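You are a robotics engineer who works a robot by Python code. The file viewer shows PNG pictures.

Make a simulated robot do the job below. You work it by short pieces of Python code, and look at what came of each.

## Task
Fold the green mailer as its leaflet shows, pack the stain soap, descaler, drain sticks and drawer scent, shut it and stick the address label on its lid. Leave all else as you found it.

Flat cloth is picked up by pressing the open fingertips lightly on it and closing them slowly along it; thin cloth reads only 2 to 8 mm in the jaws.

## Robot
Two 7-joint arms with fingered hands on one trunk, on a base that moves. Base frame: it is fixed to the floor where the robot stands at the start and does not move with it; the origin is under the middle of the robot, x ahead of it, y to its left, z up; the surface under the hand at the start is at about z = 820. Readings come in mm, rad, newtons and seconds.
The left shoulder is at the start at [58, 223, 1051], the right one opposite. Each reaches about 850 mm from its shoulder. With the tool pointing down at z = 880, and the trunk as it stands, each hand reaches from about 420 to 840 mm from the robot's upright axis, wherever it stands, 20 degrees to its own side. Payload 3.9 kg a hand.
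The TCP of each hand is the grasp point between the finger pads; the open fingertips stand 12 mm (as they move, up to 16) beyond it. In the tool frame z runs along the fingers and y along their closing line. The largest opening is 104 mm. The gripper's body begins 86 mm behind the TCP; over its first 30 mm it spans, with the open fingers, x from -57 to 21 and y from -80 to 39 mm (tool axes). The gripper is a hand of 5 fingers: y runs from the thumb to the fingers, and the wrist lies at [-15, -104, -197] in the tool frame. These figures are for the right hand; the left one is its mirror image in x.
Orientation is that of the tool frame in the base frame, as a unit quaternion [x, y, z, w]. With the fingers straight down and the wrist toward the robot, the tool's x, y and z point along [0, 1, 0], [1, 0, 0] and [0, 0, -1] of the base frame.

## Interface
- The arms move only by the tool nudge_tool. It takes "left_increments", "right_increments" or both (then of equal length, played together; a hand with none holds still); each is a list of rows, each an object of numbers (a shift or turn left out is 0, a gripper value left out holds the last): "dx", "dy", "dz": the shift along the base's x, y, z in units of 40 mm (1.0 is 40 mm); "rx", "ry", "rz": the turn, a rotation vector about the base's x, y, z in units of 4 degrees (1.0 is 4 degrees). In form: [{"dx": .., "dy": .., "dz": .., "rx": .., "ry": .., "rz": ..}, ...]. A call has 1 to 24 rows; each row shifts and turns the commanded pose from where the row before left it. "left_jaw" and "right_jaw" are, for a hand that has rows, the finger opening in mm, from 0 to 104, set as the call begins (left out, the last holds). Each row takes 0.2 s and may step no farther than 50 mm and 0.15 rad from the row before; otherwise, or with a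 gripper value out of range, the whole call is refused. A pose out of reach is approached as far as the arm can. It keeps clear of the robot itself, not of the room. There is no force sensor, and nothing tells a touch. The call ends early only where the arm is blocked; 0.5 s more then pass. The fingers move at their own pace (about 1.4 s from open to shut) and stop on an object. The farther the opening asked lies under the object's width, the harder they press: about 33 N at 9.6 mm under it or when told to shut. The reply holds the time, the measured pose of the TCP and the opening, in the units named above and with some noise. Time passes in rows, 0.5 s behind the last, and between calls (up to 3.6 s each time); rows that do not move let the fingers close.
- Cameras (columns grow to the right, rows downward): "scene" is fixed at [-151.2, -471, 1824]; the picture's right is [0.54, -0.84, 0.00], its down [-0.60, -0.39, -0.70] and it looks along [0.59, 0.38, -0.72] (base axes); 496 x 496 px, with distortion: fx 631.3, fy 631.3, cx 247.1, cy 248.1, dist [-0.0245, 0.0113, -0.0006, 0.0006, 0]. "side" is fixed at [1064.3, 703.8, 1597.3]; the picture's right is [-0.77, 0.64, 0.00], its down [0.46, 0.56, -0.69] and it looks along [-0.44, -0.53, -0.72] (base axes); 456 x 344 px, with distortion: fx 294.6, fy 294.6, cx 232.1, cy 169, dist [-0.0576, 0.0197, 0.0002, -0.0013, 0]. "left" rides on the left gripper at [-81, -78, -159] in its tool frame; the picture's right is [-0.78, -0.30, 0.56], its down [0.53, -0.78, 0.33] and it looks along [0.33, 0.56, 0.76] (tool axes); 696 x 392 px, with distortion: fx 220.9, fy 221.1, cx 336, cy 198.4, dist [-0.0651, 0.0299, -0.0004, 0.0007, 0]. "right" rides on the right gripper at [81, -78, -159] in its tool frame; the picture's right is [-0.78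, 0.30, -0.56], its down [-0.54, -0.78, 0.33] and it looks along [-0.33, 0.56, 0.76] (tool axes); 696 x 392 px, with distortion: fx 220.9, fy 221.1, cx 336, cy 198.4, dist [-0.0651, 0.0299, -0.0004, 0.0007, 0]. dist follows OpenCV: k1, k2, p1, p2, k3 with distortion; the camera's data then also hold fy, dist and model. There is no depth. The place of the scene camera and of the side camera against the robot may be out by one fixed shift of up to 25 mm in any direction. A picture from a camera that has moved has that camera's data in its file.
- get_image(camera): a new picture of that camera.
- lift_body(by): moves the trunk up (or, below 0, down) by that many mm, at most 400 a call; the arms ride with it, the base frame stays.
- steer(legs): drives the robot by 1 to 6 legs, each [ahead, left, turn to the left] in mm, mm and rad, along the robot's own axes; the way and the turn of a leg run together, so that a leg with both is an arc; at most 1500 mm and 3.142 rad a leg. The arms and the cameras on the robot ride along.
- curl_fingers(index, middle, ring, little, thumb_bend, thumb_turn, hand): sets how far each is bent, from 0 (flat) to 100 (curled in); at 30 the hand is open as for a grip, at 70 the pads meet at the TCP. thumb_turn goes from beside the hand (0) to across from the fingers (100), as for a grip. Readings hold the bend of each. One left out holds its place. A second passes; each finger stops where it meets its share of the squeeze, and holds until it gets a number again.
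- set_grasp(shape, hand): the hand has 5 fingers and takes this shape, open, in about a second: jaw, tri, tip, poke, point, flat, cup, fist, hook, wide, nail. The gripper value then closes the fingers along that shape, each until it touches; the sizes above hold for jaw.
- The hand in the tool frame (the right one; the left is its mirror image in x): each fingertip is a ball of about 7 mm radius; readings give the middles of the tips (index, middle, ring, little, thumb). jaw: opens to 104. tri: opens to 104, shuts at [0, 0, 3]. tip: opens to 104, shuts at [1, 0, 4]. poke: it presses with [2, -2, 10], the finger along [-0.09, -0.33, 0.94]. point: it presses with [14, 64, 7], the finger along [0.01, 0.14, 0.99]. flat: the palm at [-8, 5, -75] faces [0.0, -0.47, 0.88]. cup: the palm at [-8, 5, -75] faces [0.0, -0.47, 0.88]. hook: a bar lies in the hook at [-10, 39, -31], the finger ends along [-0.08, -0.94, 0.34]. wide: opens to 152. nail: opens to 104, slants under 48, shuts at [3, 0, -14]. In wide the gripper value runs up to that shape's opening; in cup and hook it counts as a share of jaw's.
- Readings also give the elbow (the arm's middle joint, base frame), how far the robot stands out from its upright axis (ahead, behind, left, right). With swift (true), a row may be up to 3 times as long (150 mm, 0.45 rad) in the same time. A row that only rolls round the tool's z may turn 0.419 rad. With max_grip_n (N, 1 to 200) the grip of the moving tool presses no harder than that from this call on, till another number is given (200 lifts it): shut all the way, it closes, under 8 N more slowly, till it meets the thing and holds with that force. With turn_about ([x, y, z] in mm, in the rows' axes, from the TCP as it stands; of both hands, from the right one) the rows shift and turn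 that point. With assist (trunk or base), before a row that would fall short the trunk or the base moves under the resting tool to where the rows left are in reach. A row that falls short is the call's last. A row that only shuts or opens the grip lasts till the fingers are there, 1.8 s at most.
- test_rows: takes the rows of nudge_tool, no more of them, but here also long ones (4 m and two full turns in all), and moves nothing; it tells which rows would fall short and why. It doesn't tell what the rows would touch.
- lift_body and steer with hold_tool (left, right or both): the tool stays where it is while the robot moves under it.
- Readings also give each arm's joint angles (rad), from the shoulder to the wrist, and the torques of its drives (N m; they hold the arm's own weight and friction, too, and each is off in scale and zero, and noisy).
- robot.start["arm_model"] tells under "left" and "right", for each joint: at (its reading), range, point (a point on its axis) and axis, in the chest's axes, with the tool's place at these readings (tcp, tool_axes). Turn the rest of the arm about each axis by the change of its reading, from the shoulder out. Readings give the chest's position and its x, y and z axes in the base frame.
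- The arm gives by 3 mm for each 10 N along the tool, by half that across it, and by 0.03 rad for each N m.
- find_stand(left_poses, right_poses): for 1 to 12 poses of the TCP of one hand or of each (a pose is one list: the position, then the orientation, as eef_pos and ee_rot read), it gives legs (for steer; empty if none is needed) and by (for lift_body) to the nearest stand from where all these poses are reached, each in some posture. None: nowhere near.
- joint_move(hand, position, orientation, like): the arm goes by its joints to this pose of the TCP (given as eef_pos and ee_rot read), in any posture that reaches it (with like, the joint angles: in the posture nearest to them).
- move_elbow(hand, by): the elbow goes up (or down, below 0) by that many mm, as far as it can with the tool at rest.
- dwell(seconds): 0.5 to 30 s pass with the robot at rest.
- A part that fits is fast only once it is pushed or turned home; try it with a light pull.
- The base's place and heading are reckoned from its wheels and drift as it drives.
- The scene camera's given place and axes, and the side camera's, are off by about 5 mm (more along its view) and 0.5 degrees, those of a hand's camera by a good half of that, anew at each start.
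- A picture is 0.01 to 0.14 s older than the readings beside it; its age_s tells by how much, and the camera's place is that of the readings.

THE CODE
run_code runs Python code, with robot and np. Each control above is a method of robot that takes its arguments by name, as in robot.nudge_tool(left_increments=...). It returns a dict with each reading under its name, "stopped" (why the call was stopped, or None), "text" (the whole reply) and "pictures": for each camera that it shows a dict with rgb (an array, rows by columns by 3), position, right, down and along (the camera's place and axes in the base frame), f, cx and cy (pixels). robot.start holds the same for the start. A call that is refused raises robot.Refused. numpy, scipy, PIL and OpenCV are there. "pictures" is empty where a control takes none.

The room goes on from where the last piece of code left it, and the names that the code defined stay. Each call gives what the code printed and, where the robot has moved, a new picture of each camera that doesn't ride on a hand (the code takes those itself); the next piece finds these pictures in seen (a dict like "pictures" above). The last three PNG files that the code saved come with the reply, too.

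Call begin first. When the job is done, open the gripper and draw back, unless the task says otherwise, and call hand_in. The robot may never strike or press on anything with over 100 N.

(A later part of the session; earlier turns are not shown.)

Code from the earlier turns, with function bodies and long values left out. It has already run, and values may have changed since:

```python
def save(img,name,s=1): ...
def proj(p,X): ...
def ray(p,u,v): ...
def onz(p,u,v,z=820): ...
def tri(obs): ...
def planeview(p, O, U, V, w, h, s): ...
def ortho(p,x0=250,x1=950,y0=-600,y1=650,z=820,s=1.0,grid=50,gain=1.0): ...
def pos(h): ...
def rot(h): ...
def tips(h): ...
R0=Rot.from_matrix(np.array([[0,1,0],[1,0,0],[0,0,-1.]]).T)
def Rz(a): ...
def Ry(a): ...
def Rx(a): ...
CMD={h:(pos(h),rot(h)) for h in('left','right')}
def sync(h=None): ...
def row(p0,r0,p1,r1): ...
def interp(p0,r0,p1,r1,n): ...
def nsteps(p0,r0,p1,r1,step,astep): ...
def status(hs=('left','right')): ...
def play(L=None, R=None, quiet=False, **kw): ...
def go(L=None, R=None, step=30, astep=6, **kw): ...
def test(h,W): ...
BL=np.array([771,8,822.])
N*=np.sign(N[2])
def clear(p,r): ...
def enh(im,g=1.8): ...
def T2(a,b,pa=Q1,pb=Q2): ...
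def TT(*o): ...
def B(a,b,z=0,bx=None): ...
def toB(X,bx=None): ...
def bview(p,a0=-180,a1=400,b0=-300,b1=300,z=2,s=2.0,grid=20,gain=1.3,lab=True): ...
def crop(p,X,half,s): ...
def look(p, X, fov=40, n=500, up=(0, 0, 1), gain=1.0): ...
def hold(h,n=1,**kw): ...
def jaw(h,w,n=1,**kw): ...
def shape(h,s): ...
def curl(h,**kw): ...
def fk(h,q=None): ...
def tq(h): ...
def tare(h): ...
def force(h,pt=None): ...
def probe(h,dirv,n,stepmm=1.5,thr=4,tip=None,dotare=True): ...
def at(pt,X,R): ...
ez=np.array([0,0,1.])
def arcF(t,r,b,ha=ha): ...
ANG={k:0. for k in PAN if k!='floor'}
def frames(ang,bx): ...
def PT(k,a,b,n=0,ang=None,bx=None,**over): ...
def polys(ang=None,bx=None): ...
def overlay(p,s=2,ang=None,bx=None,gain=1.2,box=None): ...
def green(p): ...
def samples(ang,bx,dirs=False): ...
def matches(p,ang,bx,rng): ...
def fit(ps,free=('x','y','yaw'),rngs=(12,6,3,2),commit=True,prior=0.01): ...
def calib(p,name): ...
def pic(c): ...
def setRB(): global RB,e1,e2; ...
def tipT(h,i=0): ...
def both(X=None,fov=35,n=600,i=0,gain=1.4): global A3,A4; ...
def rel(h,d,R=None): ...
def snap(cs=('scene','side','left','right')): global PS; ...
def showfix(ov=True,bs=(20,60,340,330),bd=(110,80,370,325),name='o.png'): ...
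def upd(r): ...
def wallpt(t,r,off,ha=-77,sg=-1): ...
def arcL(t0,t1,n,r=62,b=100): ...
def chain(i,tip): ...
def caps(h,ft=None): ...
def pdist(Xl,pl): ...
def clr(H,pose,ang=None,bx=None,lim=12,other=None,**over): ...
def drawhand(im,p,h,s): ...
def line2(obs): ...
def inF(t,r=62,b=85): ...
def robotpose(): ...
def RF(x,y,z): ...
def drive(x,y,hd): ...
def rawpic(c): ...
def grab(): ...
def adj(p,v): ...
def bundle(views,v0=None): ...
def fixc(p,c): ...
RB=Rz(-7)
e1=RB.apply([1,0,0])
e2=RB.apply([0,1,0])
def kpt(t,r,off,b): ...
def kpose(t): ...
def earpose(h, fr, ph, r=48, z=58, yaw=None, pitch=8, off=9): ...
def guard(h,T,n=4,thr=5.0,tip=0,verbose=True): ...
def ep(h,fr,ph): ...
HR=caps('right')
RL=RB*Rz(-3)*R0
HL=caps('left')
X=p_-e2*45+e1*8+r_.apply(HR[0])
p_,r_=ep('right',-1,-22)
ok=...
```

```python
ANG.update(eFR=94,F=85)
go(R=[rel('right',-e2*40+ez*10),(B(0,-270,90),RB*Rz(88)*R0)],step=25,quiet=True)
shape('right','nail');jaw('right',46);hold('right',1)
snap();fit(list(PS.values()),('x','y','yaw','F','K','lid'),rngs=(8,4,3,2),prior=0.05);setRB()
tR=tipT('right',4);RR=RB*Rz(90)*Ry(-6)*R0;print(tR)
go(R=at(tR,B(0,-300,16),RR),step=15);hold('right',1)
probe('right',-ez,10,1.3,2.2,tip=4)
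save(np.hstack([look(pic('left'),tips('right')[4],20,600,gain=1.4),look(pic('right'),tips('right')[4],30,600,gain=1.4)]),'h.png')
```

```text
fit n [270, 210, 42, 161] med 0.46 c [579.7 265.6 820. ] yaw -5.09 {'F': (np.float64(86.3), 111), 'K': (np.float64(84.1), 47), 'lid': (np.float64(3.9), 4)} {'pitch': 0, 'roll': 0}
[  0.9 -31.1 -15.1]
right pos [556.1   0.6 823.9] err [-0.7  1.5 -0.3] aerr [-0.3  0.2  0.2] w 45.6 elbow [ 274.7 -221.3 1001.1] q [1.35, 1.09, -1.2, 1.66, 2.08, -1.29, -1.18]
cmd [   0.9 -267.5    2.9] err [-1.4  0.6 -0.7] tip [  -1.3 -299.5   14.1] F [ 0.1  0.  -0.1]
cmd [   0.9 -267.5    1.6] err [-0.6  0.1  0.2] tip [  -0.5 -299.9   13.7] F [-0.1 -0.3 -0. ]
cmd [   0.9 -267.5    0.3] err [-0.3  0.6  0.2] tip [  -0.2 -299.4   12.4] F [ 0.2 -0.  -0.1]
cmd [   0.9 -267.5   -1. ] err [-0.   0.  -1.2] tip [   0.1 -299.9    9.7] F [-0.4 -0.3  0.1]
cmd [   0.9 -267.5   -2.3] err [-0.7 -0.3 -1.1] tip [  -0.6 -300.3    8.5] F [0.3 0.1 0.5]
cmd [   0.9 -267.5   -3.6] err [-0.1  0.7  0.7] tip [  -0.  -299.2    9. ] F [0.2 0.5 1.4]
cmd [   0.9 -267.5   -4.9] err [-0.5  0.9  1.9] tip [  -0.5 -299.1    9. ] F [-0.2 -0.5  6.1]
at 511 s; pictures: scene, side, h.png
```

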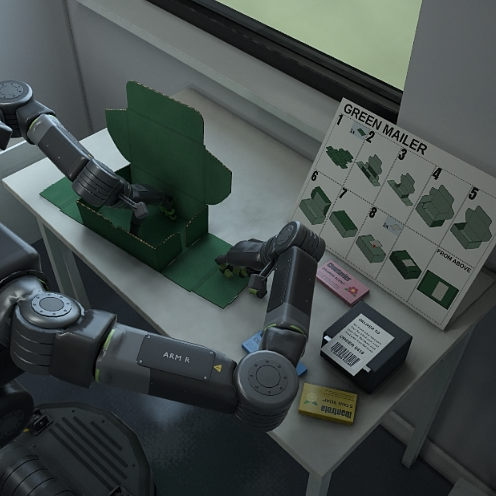

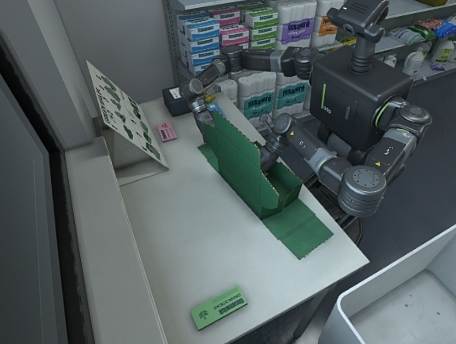

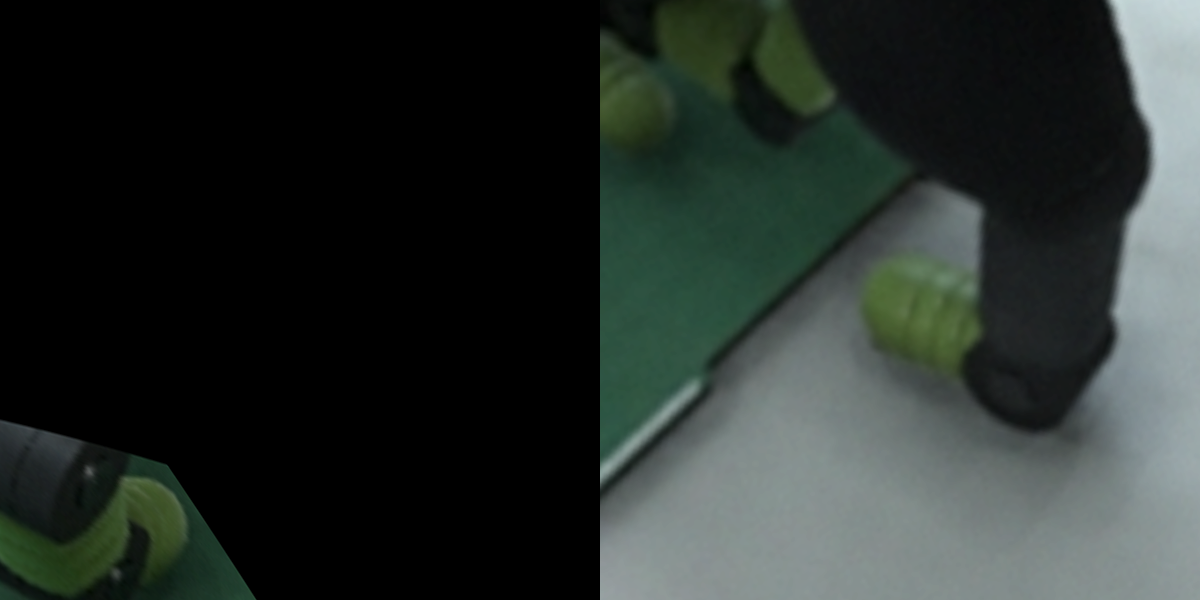

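```python
go(R=rel('right',ez*0.4+e2*8),step=3,quiet=True)
probe('right',e2,5,2.0,8,tip=4,dotare=False)
notch=tR+np.array([0,4,7.])
X=toB(CMD['right'][0]+CMD['right'][1].apply(notch));print('notch',X)
def nailarc(h,t,rad,a=0):
    s=1 if h=='left' else -1
    return at(notch,B(a,s*(120.5+rad*np.cos(np.radians(t))),1+rad*np.sin(np.radians(t))),RB*Rz(-s*90)*Ry(-6+t*0.3)*R0)
rad=-X[1]-120.5;print(rad)
play(R=[nailarc('right',t,rad-t*0.06) for t in np.linspace(0,8,7)[1:]]);print(RB.inv().apply(force('right',tips('right')[4])))
save(np.hstack([look(pic('scene'),tips('right')[4],10,600,gain=1.4),look(pic('right'),tips('right')[4],40,600,gain=1.4)]),'h.png')
```

```text
cmd [   0.9 -257.5   -4.5] err [ 0.7 -0.9  0.6] tip [   0.5 -288.8    7.6] F [-1.1 -1.6  3.3]
cmd [   0.9 -255.5   -4.5] err [-0.2 -1.9  1.2] tip [   0.  -289.6    8.5] F [-0.8 -1.6  4.6]
cmd [   0.9 -253.5   -4.5] err [ 0.2 -0.9 -0. ] tip [   0.3 -286.6    7.4] F [-0.  -2.1  5.3]
cmd [   0.9 -251.5   -4.5] err [-0.2 -1.2  1. ] tip [  -0.  -284.9    8.3] F [ 0.4 -3.   3.8]
cmd [   0.9 -249.5   -4.5] err [-0.1 -2.8  1.1] tip [   0.5 -283.8    7.6] F [ 0.8 -5.9  6.2]
notch [  -0.  -277.3    0.8]
156.79021317565343
right pos [557.8  15.6 834.5] err [-0.8 -3.2 -1.9] aerr [-0.4 -0.  -0.2] w 45.5 elbow [ 289. -215. 1005.] q [1.39, 1.05, -1.19, 1.7, 2.02, -1.3, -1.07]
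[-1.9 -8.7  1.2]
at 520 s; pictures: scene, side, h.png
```

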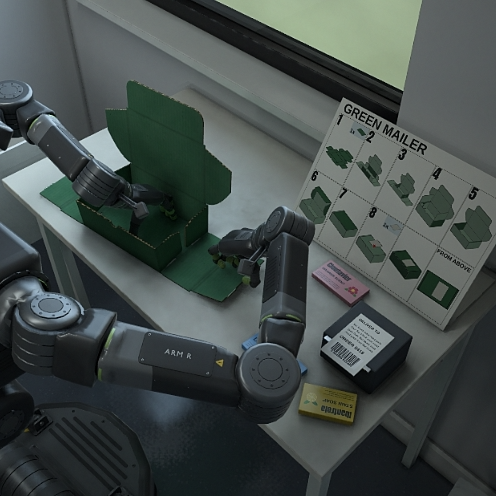

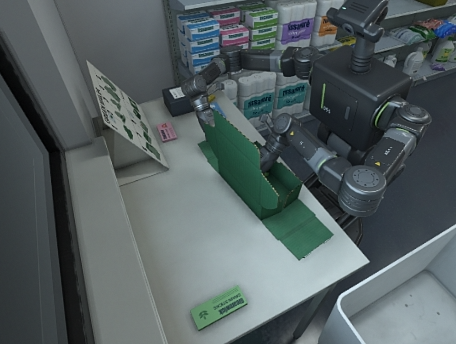

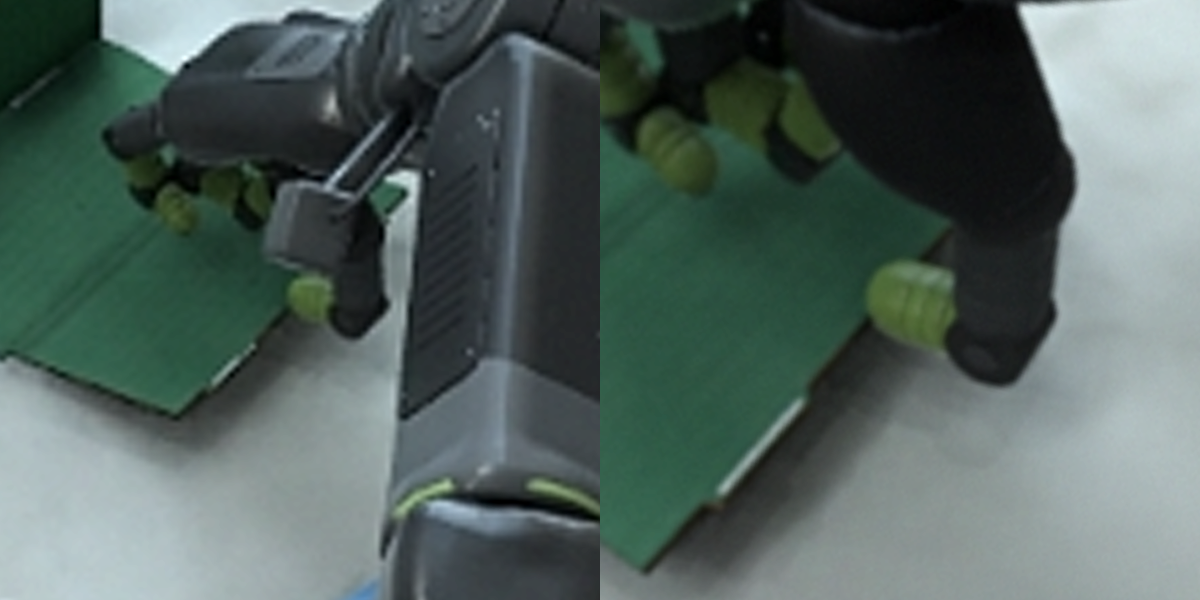

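```python
ANG['SR']=7
snap();fit(list(PS.values()),('x','y','yaw','SR','IR'),rngs=(6,4,3,2),prior=0.05)
guard('right',[nailarc('right',t,rad+0.5-t*0.02) for t in np.linspace(8,28,9)[1:]],tip=4,thr=7)
ANG['SR']=26
snap();fit(list(PS.values()),('x','y','yaw','SR','IR'),rngs=(10,6,4,3,2),prior=0.05)
save(overlay(PS['right'],gain=1.4),'r.png');showfix(bs=(20,60,340,330),bd=(110,50,370,295))
```

```text
fit n [254, 216, 40, 111] med 0.38 c [580.7 266.  820. ] yaw -5.27 {'SR': (np.float64(-1.5), 44), 'IR': (np.float64(18.8), 61)} {'pitch': 0, 'roll': 0}
  tip [   0.7 -274.7   54.1] err [-0.1 -2.  -1.5]
  tip [   0.9 -262.4   80.2] err [ 0.4  0.5 -1.4]
fit n [237, 213, 35, 128] med 0.38 c [581.2 266.5 820. ] yaw -5.26 {'SR': (np.float64(14.3), 40), 'IR': (np.float64(30.6), 53)} {'pitch': 0, 'roll': 0}
at 528 s; pictures: scene, side, r.png, o.png
```

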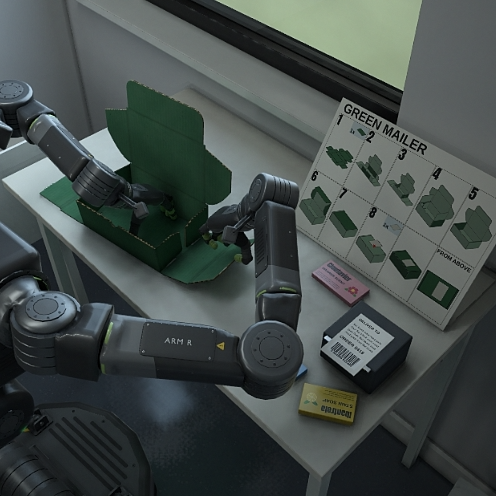

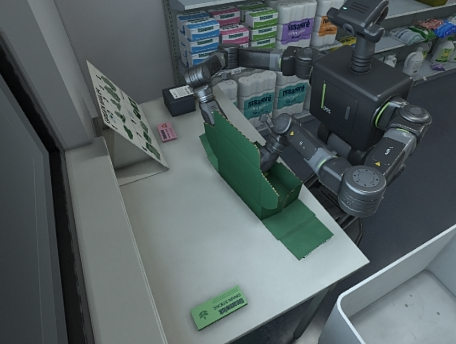

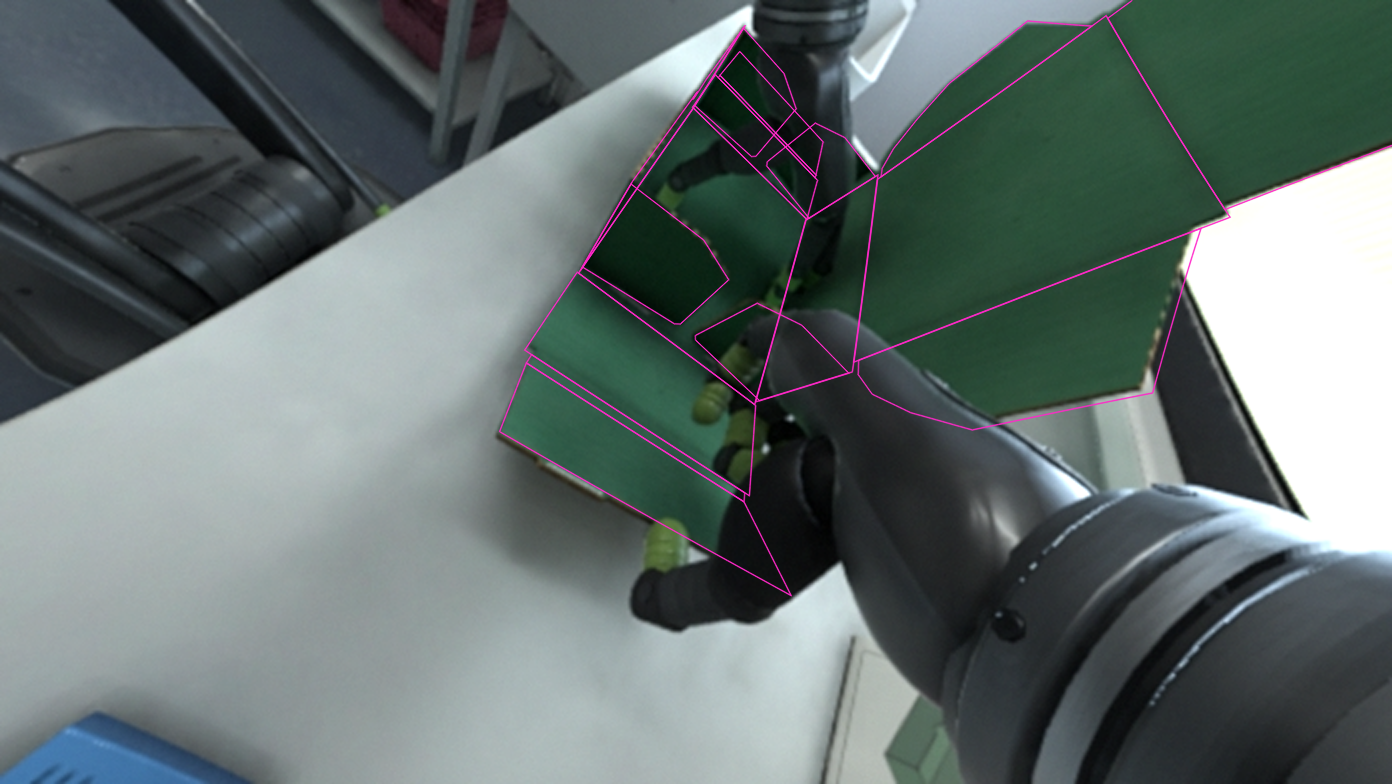

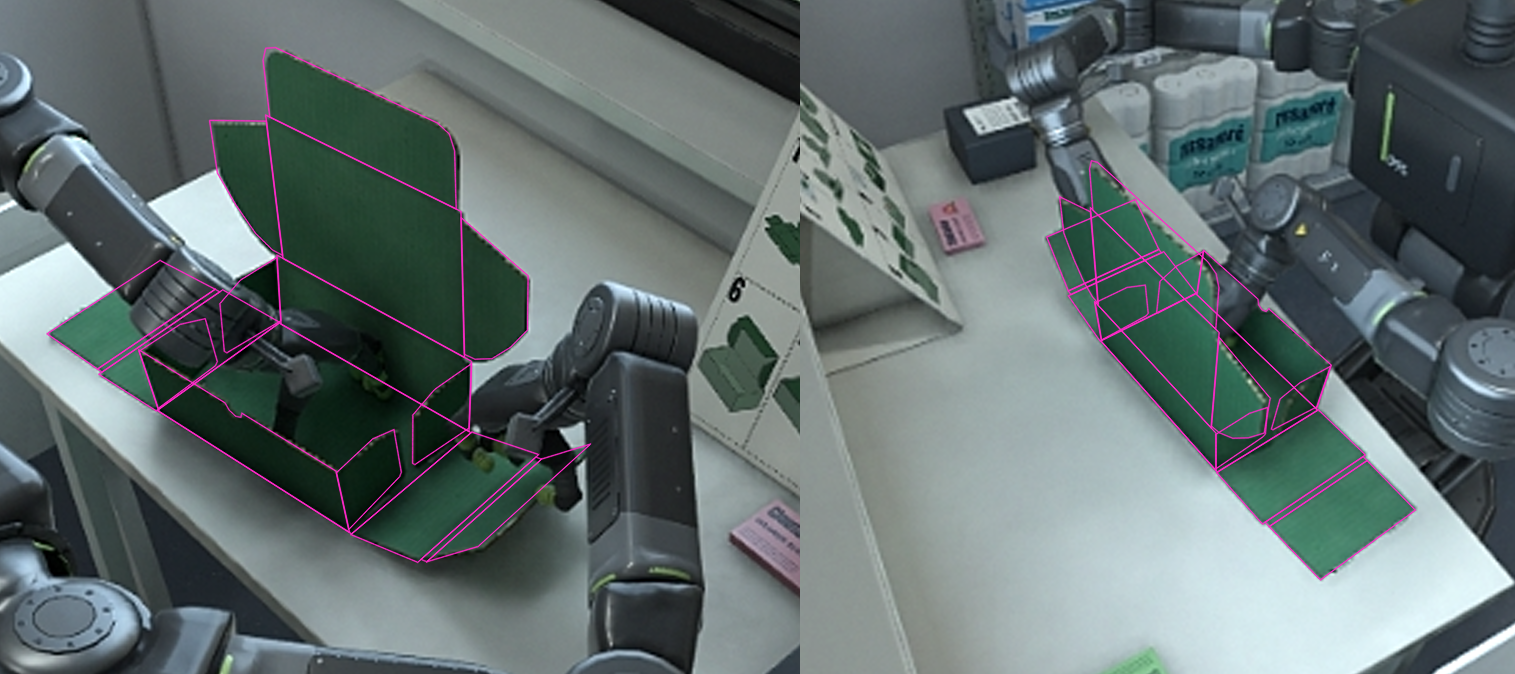

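```python
guard('right',[nailarc('right',t,rad-(t-28)*0.12) for t in np.linspace(28,46,9)[1:]],tip=4,thr=7)
ANG['SR']=30
snap();fit(list(PS.values()),('SR','IR'),rngs=(10,6,4,3,2),prior=0.05);save(overlay(PS['right'],gain=1.4),'r0.png')
play(R=[nailarc('right',t,rad+(46-t)*1.0) for t in np.linspace(46,30,7)[1:]],quiet=True)
go(R=(B(0,-290,130),RB*Rz(80)*R0),step=15)
ANG.update(SR=15,IR=15)
snap();fit(list(PS.values()),('x','y','yaw','SR','IR'),rngs=(14,10,6,4,3,2),prior=0.05);save(overlay(PS['right'],gain=1.4),'r.png');showfix(bs=(20,60,340,330),bd=(110,50,370,295))
```

```text
tip [  -0.9 -249.4  101.1] err [-1.3 -0.9 -0.7]
  tip [   0.5 -231.   117.5] err [-0.2  1.3 -1.6]
fit n [211, 208, 37, 117] med 0.35 c [581.2 266.5 820. ] yaw -5.26 {'SR': (np.float64(29.4), 54), 'IR': (np.float64(37.4), 38)} {'pitch': 0, 'roll': 0}
right pos [554.6 -22.8 949.5] err [-0.  -0.5 -0.5] aerr [0.3 0.3 0.1] w 45.2 elbow [ 275.8 -226.  1045.4] q [1.61, 1.11, -1.12, 1.69, 2.05, -1.48, -0.82]
fit n [273, 210, 41, 186] med 0.37 c [581.1 266.4 820. ] yaw -5.28 {'SR': (np.float64(8.2), 56), 'IR': (np.float64(10.2), 94)} {'pitch': 0, 'roll': 0}
at 540 s; pictures: scene, side, r0.png, r.png, o.png
```

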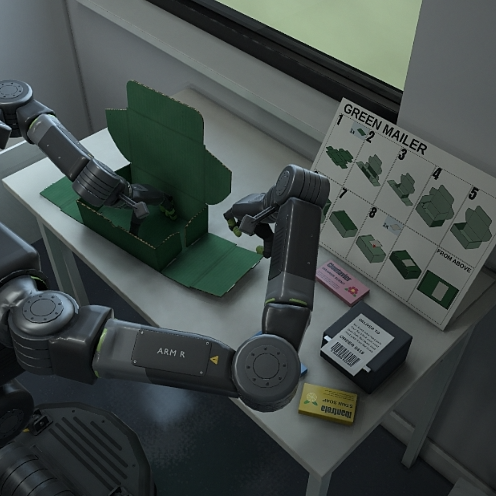

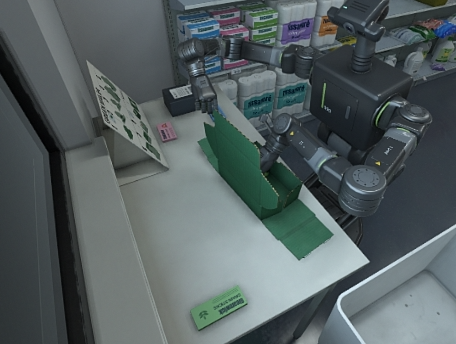

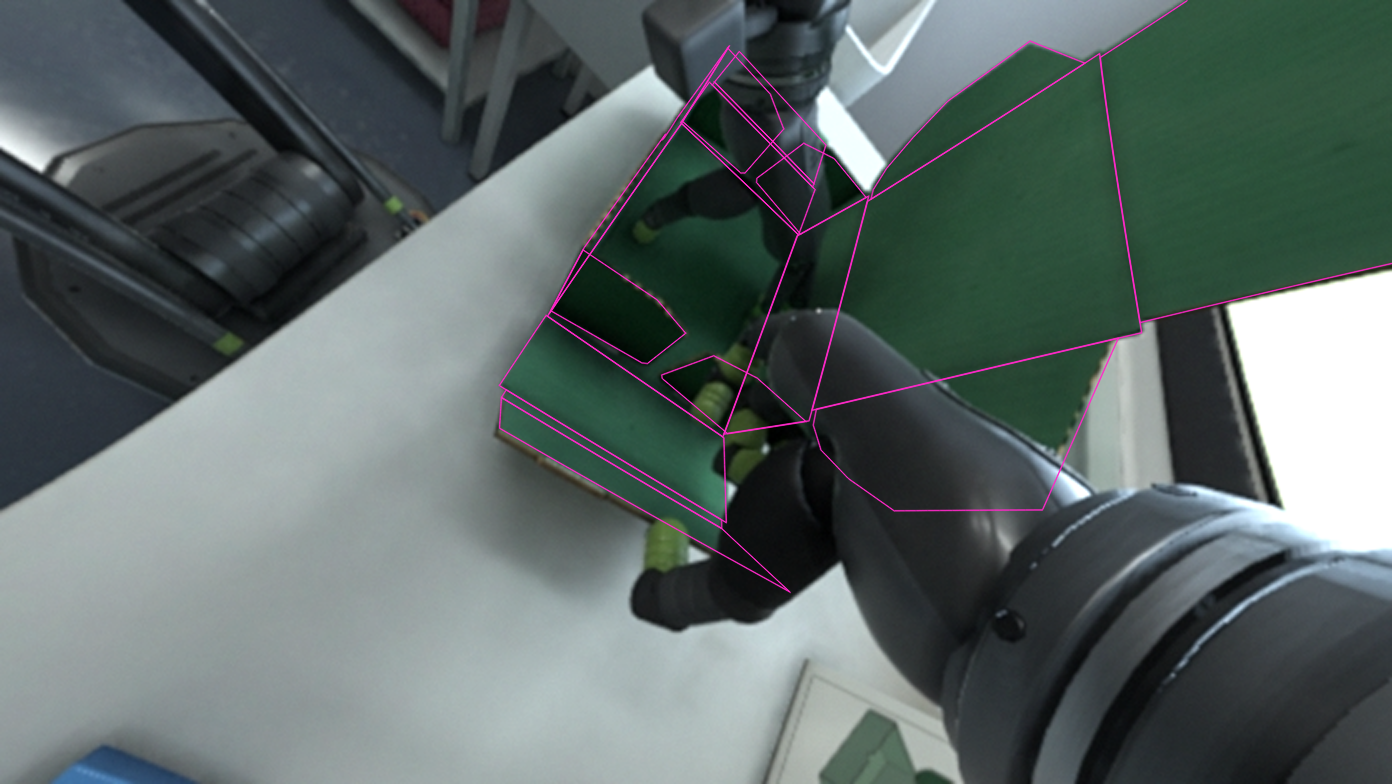

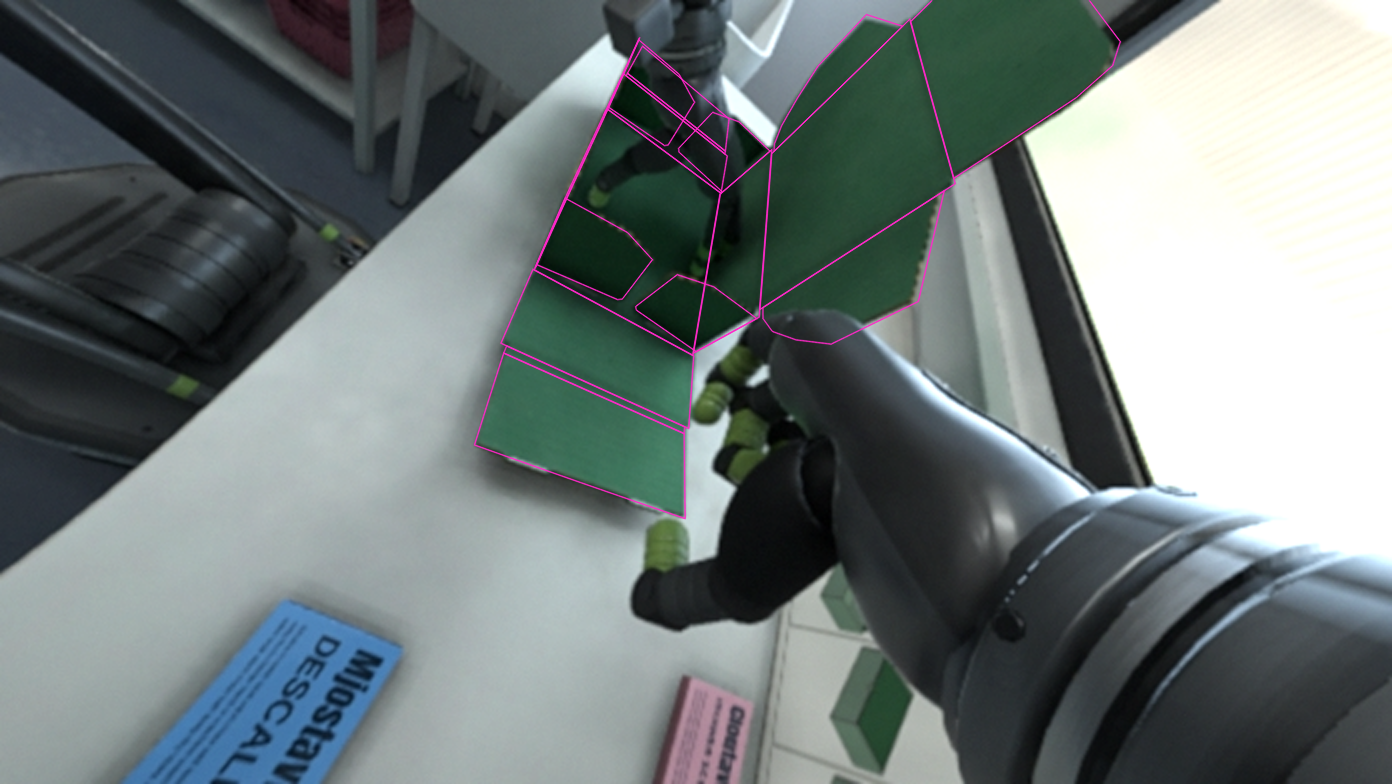

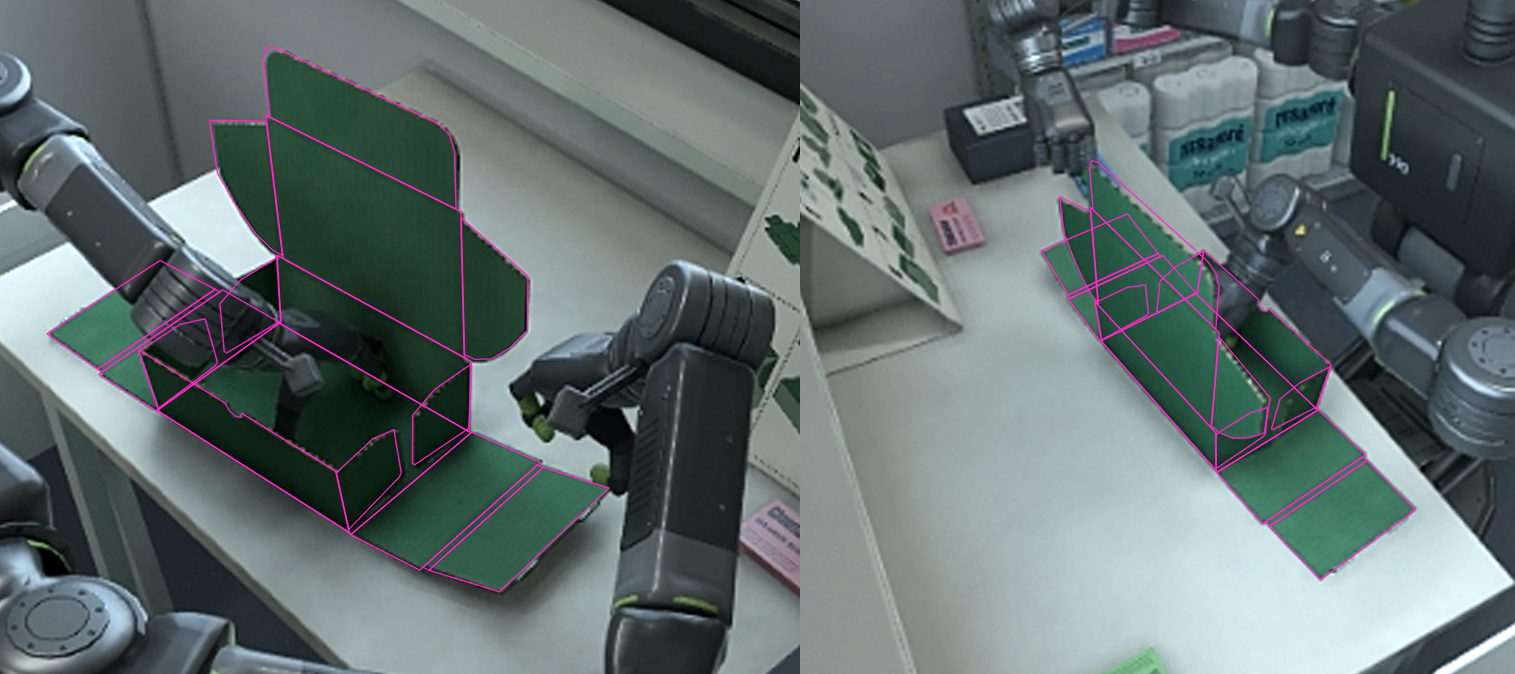

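```python
setRB();RL=RB*Rz(-32)*R0
print(clr(caps('left'),(B(-3,28,13),RL),lim=15,SR=90,TR=45,IR=45))
go(L=rel('left',ez*20),step=8,quiet=True);go(L=(B(-3,28,24),RL),step=12,quiet=True);tare('left');go(L=(B(-3,28,4),RL),step=5);print(force('left'))
shape('right','flat');hold('right',2);HR=caps('right');HL=caps('left');mR=tipT('right',1)
snap();fit(list(PS.values()),('x','y','yaw','SR','IR'),rngs=(6,4,3,2),prior=0.05);setRB()
def sidepose(h,b,z,pitch,a=-5,yaw=90):
    s=1 if h=='left' else -1
    return at(tipT(h,1),B(a,s*b,z),RB*Rz(-s*yaw)*Ry(pitch)*R0)
def sarc(h,t,r=136):
    return sidepose(h,120.5+r*np.cos(np.radians(t)),2+r*np.sin(np.radians(t)),np.interp(t,[5,40,90],[-6,-20,-22]))
def chainang(t): return dict(SR=max(t-2,8),IR=18)
W=[sidepose('right',300,60,-5),sidepose('right',295,13,-5),sidepose('right',258,13,-6)]+[sarc('right',t) for t in(20,40,60,80,92)]
for w,t in zip(W,[8,8,8,20,40,60,80,92]): print(t,clr(HR,w,lim=12,other=(HL,CMD['left']),**(chainang(t) if t>8 else {})))
print(test('right',W)['text'].split('\n')[0])
```

```text
{'floor': (0, 'mi2'), 'F': (11, 'th1'), 'K': (3, 'li2'), 'table': (3, 'mi2')}
left pos [580.8 293.7 831.4] err [ 0.1 -0.9  7.4] aerr [-0.9 -1.5  0. ] w 95.4 elbow [ 512.   674.6 1046.7] q [1.7, 0.69, -1.65, 2.2, 0.89, -1.18, 1.15]
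[-2.1  2.1 17.5]
fit n [259, 207, 61, 198] med 0.49 c [581.4 265.4 820. ] yaw -5.43 {'SR': (np.float64(9.4), 61), 'IR': (np.float64(8.3), 95)} {'pitch': 0, 'roll': 0}
8 {}
8 {'table': (6, 'mi2')}
8 {'IR': (0, 'ix1'), 'table': (6, 'mi2')}
20 {'IR': (2, 'mi2')}
40 {'IR': (2, 'mi2')}
60 {'IR': (2, 'mi2')}
80 {'IR': (3, 'mi2')}
92 {'IR': (3, 'mi2')}
every row is in reach
at 551 s; pictures: scene, side
```

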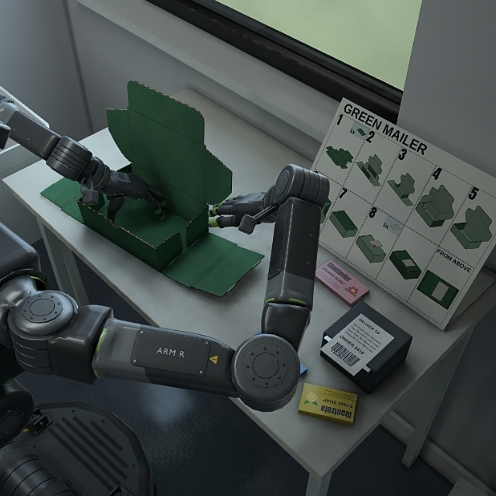

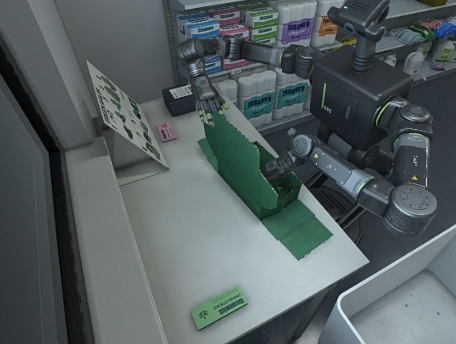

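```python
go(R=W[0],step=20);go(R=W[1],step=12);go(R=W[2],step=8)
ok=guard('right',[sarc('right',t) for t in np.linspace(5,72,17)[1:]],tip=1)
ANG.update(SR=66,IR=15)
snap();fit(list(PS.values()),('x','y','yaw','SR','IR'),rngs=(14,10,6,4,3,2),prior=0.05);save(overlay(PS['right'],gain=1.4),'r.png');save(overlay(PS['left'],gain=1.4),'l.png');showfix(bs=(20,60,340,330),bd=(110,50,370,295))
```

```text
right pos [ 528.1 -134.4  848.5] err [ 1.   2.4 -3.6] aerr [-0.2  0.2  0.2] w 95.9 elbow [ 232.1 -236.7 1019.7] q [1.37, 1.24, -1.15, 1.4, 2.17, -1.56, -1.46]
right pos [ 527.6 -130.5  804.1] err [-0.   1.3 -1. ] aerr [-0.2  0.2  0.2] w 95.9 elbow [ 229.1 -234.3 1007.7] q [1.28, 1.22, -1.17, 1.4, 2.16, -1.47, -1.52]
right pos [531.7 -94.6 801.1] err [ 0.5 -0.1 -2.2] aerr [-0.4  0.2  0.2] w 95.9 elbow [ 234.6 -231.6 1001.7] q [1.26, 1.21, -1.16, 1.5, 2.15, -1.4, -1.44]
  tip [  -6.2 -247.9   49.4] err [-0.8  1.3 -1. ]
  tip [  -5.7 -228.    84.7] err [ 0.9  0.  -2.5]
  tip [  -5.1 -199.1  108.2] err [ 0.5  0.4 -1.9]
  tip [  -4.9 -162.7  135.5] err [ 1.2  0.6 -1.5]
fit n [233, 235, 71, 171] med 0.51 c [580.4 263.9 820. ] yaw -5.41 {'SR': (np.float64(64.3), 58), 'IR': (np.float64(25.8), 29)} {'pitch': 0, 'roll': 0}
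at 566 s; pictures: scene, side, r.png, l.png, o.png
```

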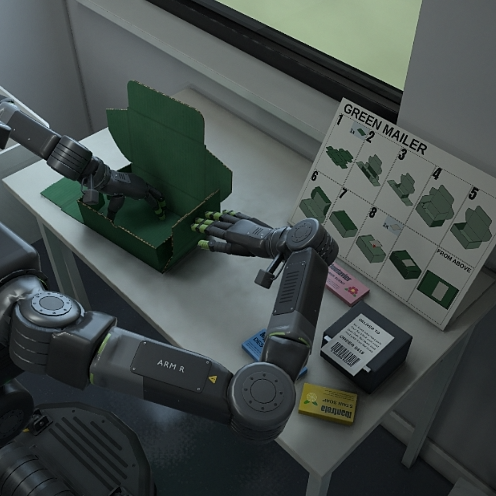

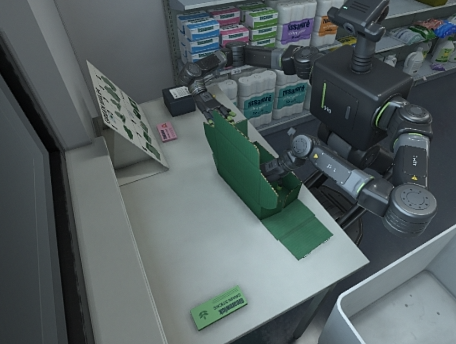

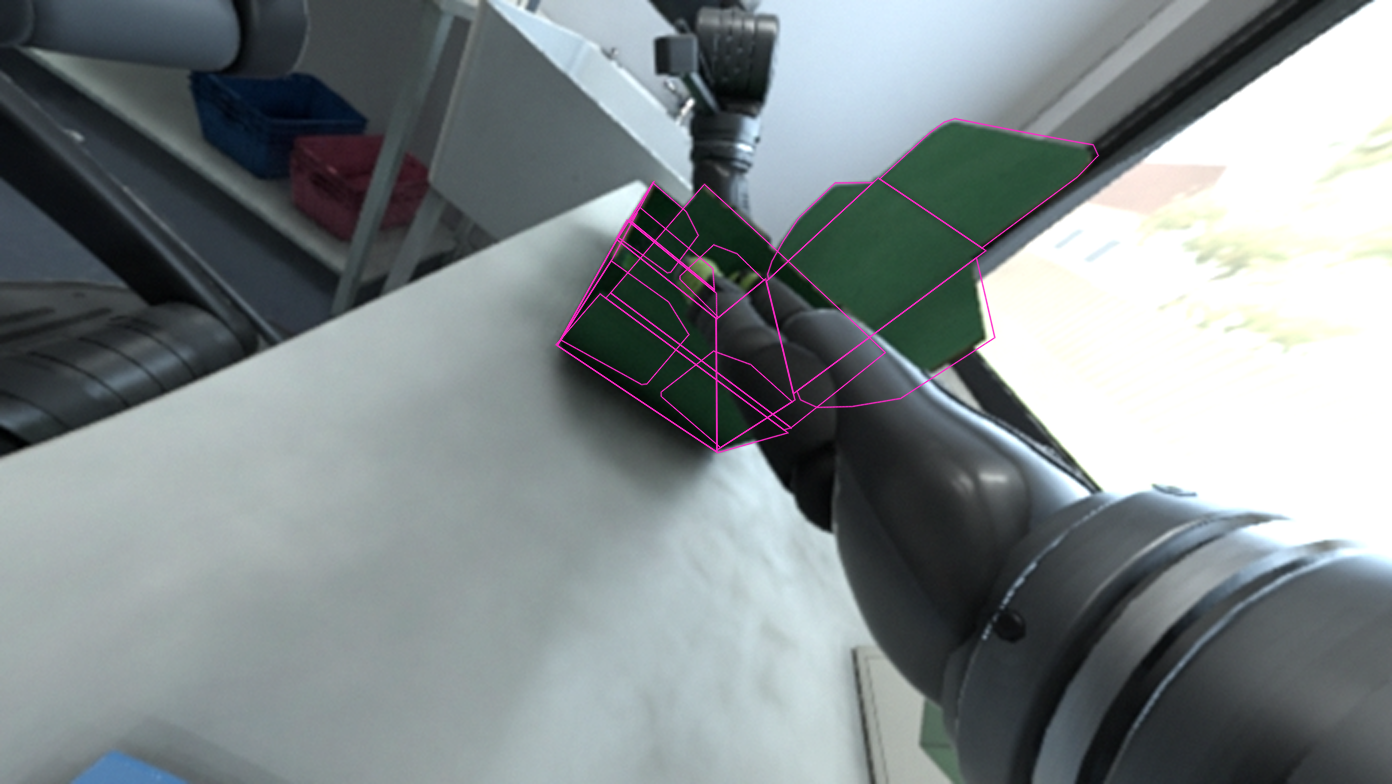

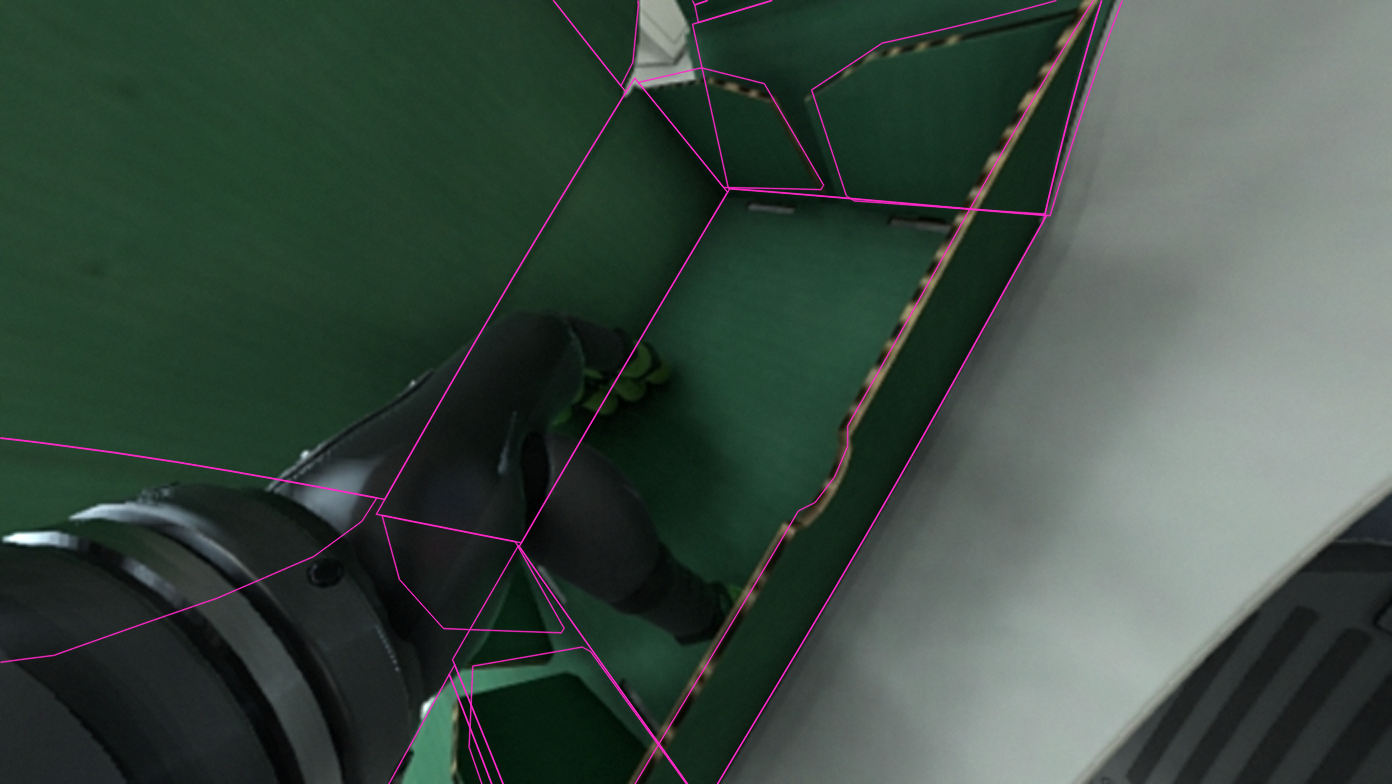

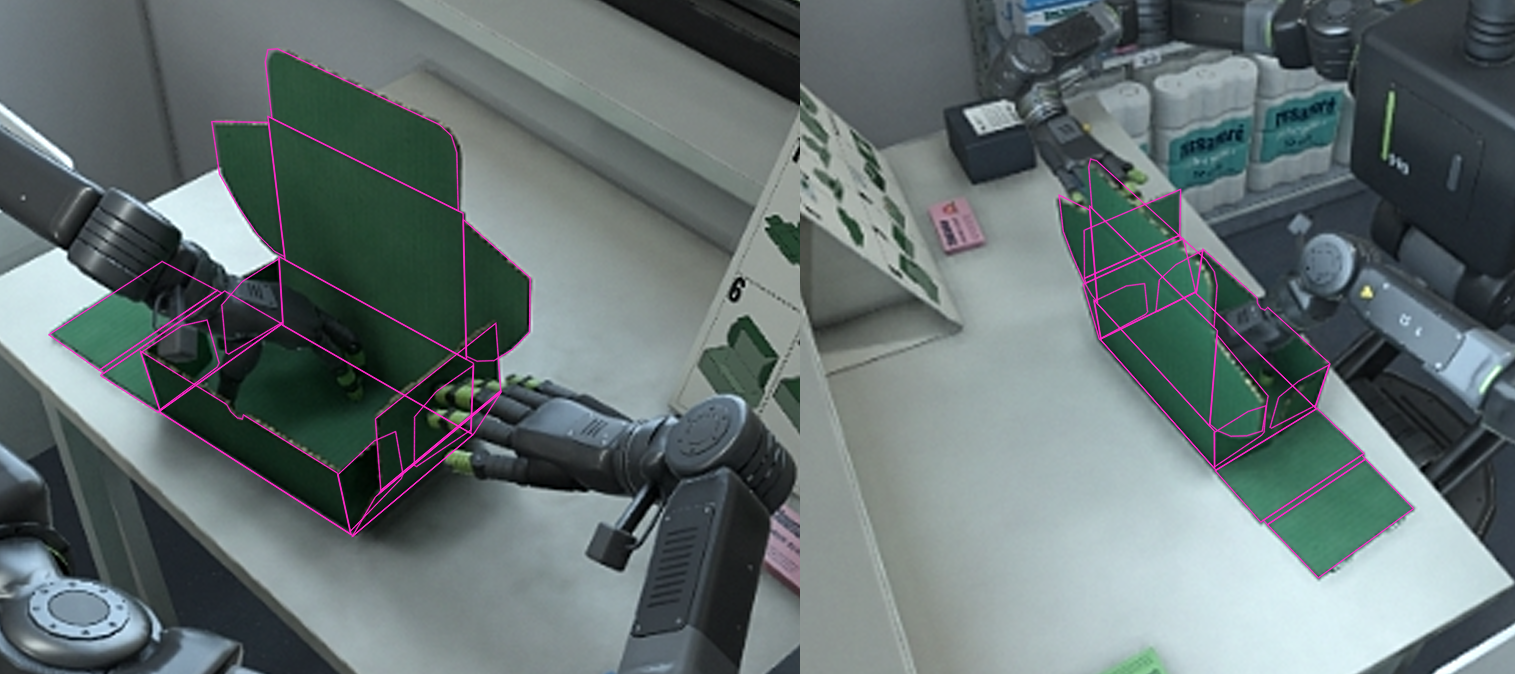

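```python
def spush(h,t,r=62,pitch=None):
    t_=np.radians(t);return sidepose(h,120.5+r*np.cos(t_)+10*np.sin(t_),2+r*np.sin(t_)-10*np.cos(t_),np.interp(t,[30,70],[-12,-18]) if pitch is None else pitch)
play(R=[sarc('right',t) for t in np.linspace(72,35,7)[1:]],quiet=True)
go(R=[sidepose('right',225,45,-12),spush('right',28)],step=12,quiet=True);tare('right')
ok=guard('right',[spush('right',t) for t in np.linspace(28,92,17)[1:]],tip=1,thr=4.5);print(RB.inv().apply(force('right',tips('right')[1])))
ANG.update(SR=89,IR=14)
snap();fit(list(PS.values()),('x','y','yaw','SR','IR'),rngs=(10,6,4,3,2),prior=0.05);save(overlay(PS['right'],gain=1.4),'r.png');save(enh(PS['left']['rgb'],1.8),'l.png',2);showfix(bs=(20,60,340,330),bd=(110,50,370,295))
```

```text
tip [  -5.9 -170.5   34.9] err [-0.8  1.5 -3. ]
  tip [  -3.7 -158.9   47.3] err [ 0.8  1.3 -1.7]
  tip [  -4.4 -144.3   59. ] err [-0.8 -0.5 -1.7]
  tip [  -4.2 -127.2   69. ] err [ 0.3  1.8 -0.7]
[-0.5 -2.8 -0.5]
fit n [243, 239, 61, 153] med 0.59 c [580.5 263.5 820. ] yaw -5.76 {'SR': (np.float64(87.6), 49), 'IR': (np.float64(14.8), 26)} {'pitch': 0, 'roll': 0}
at 578 s; pictures: scene, side, r.png, l.png, o.png
```

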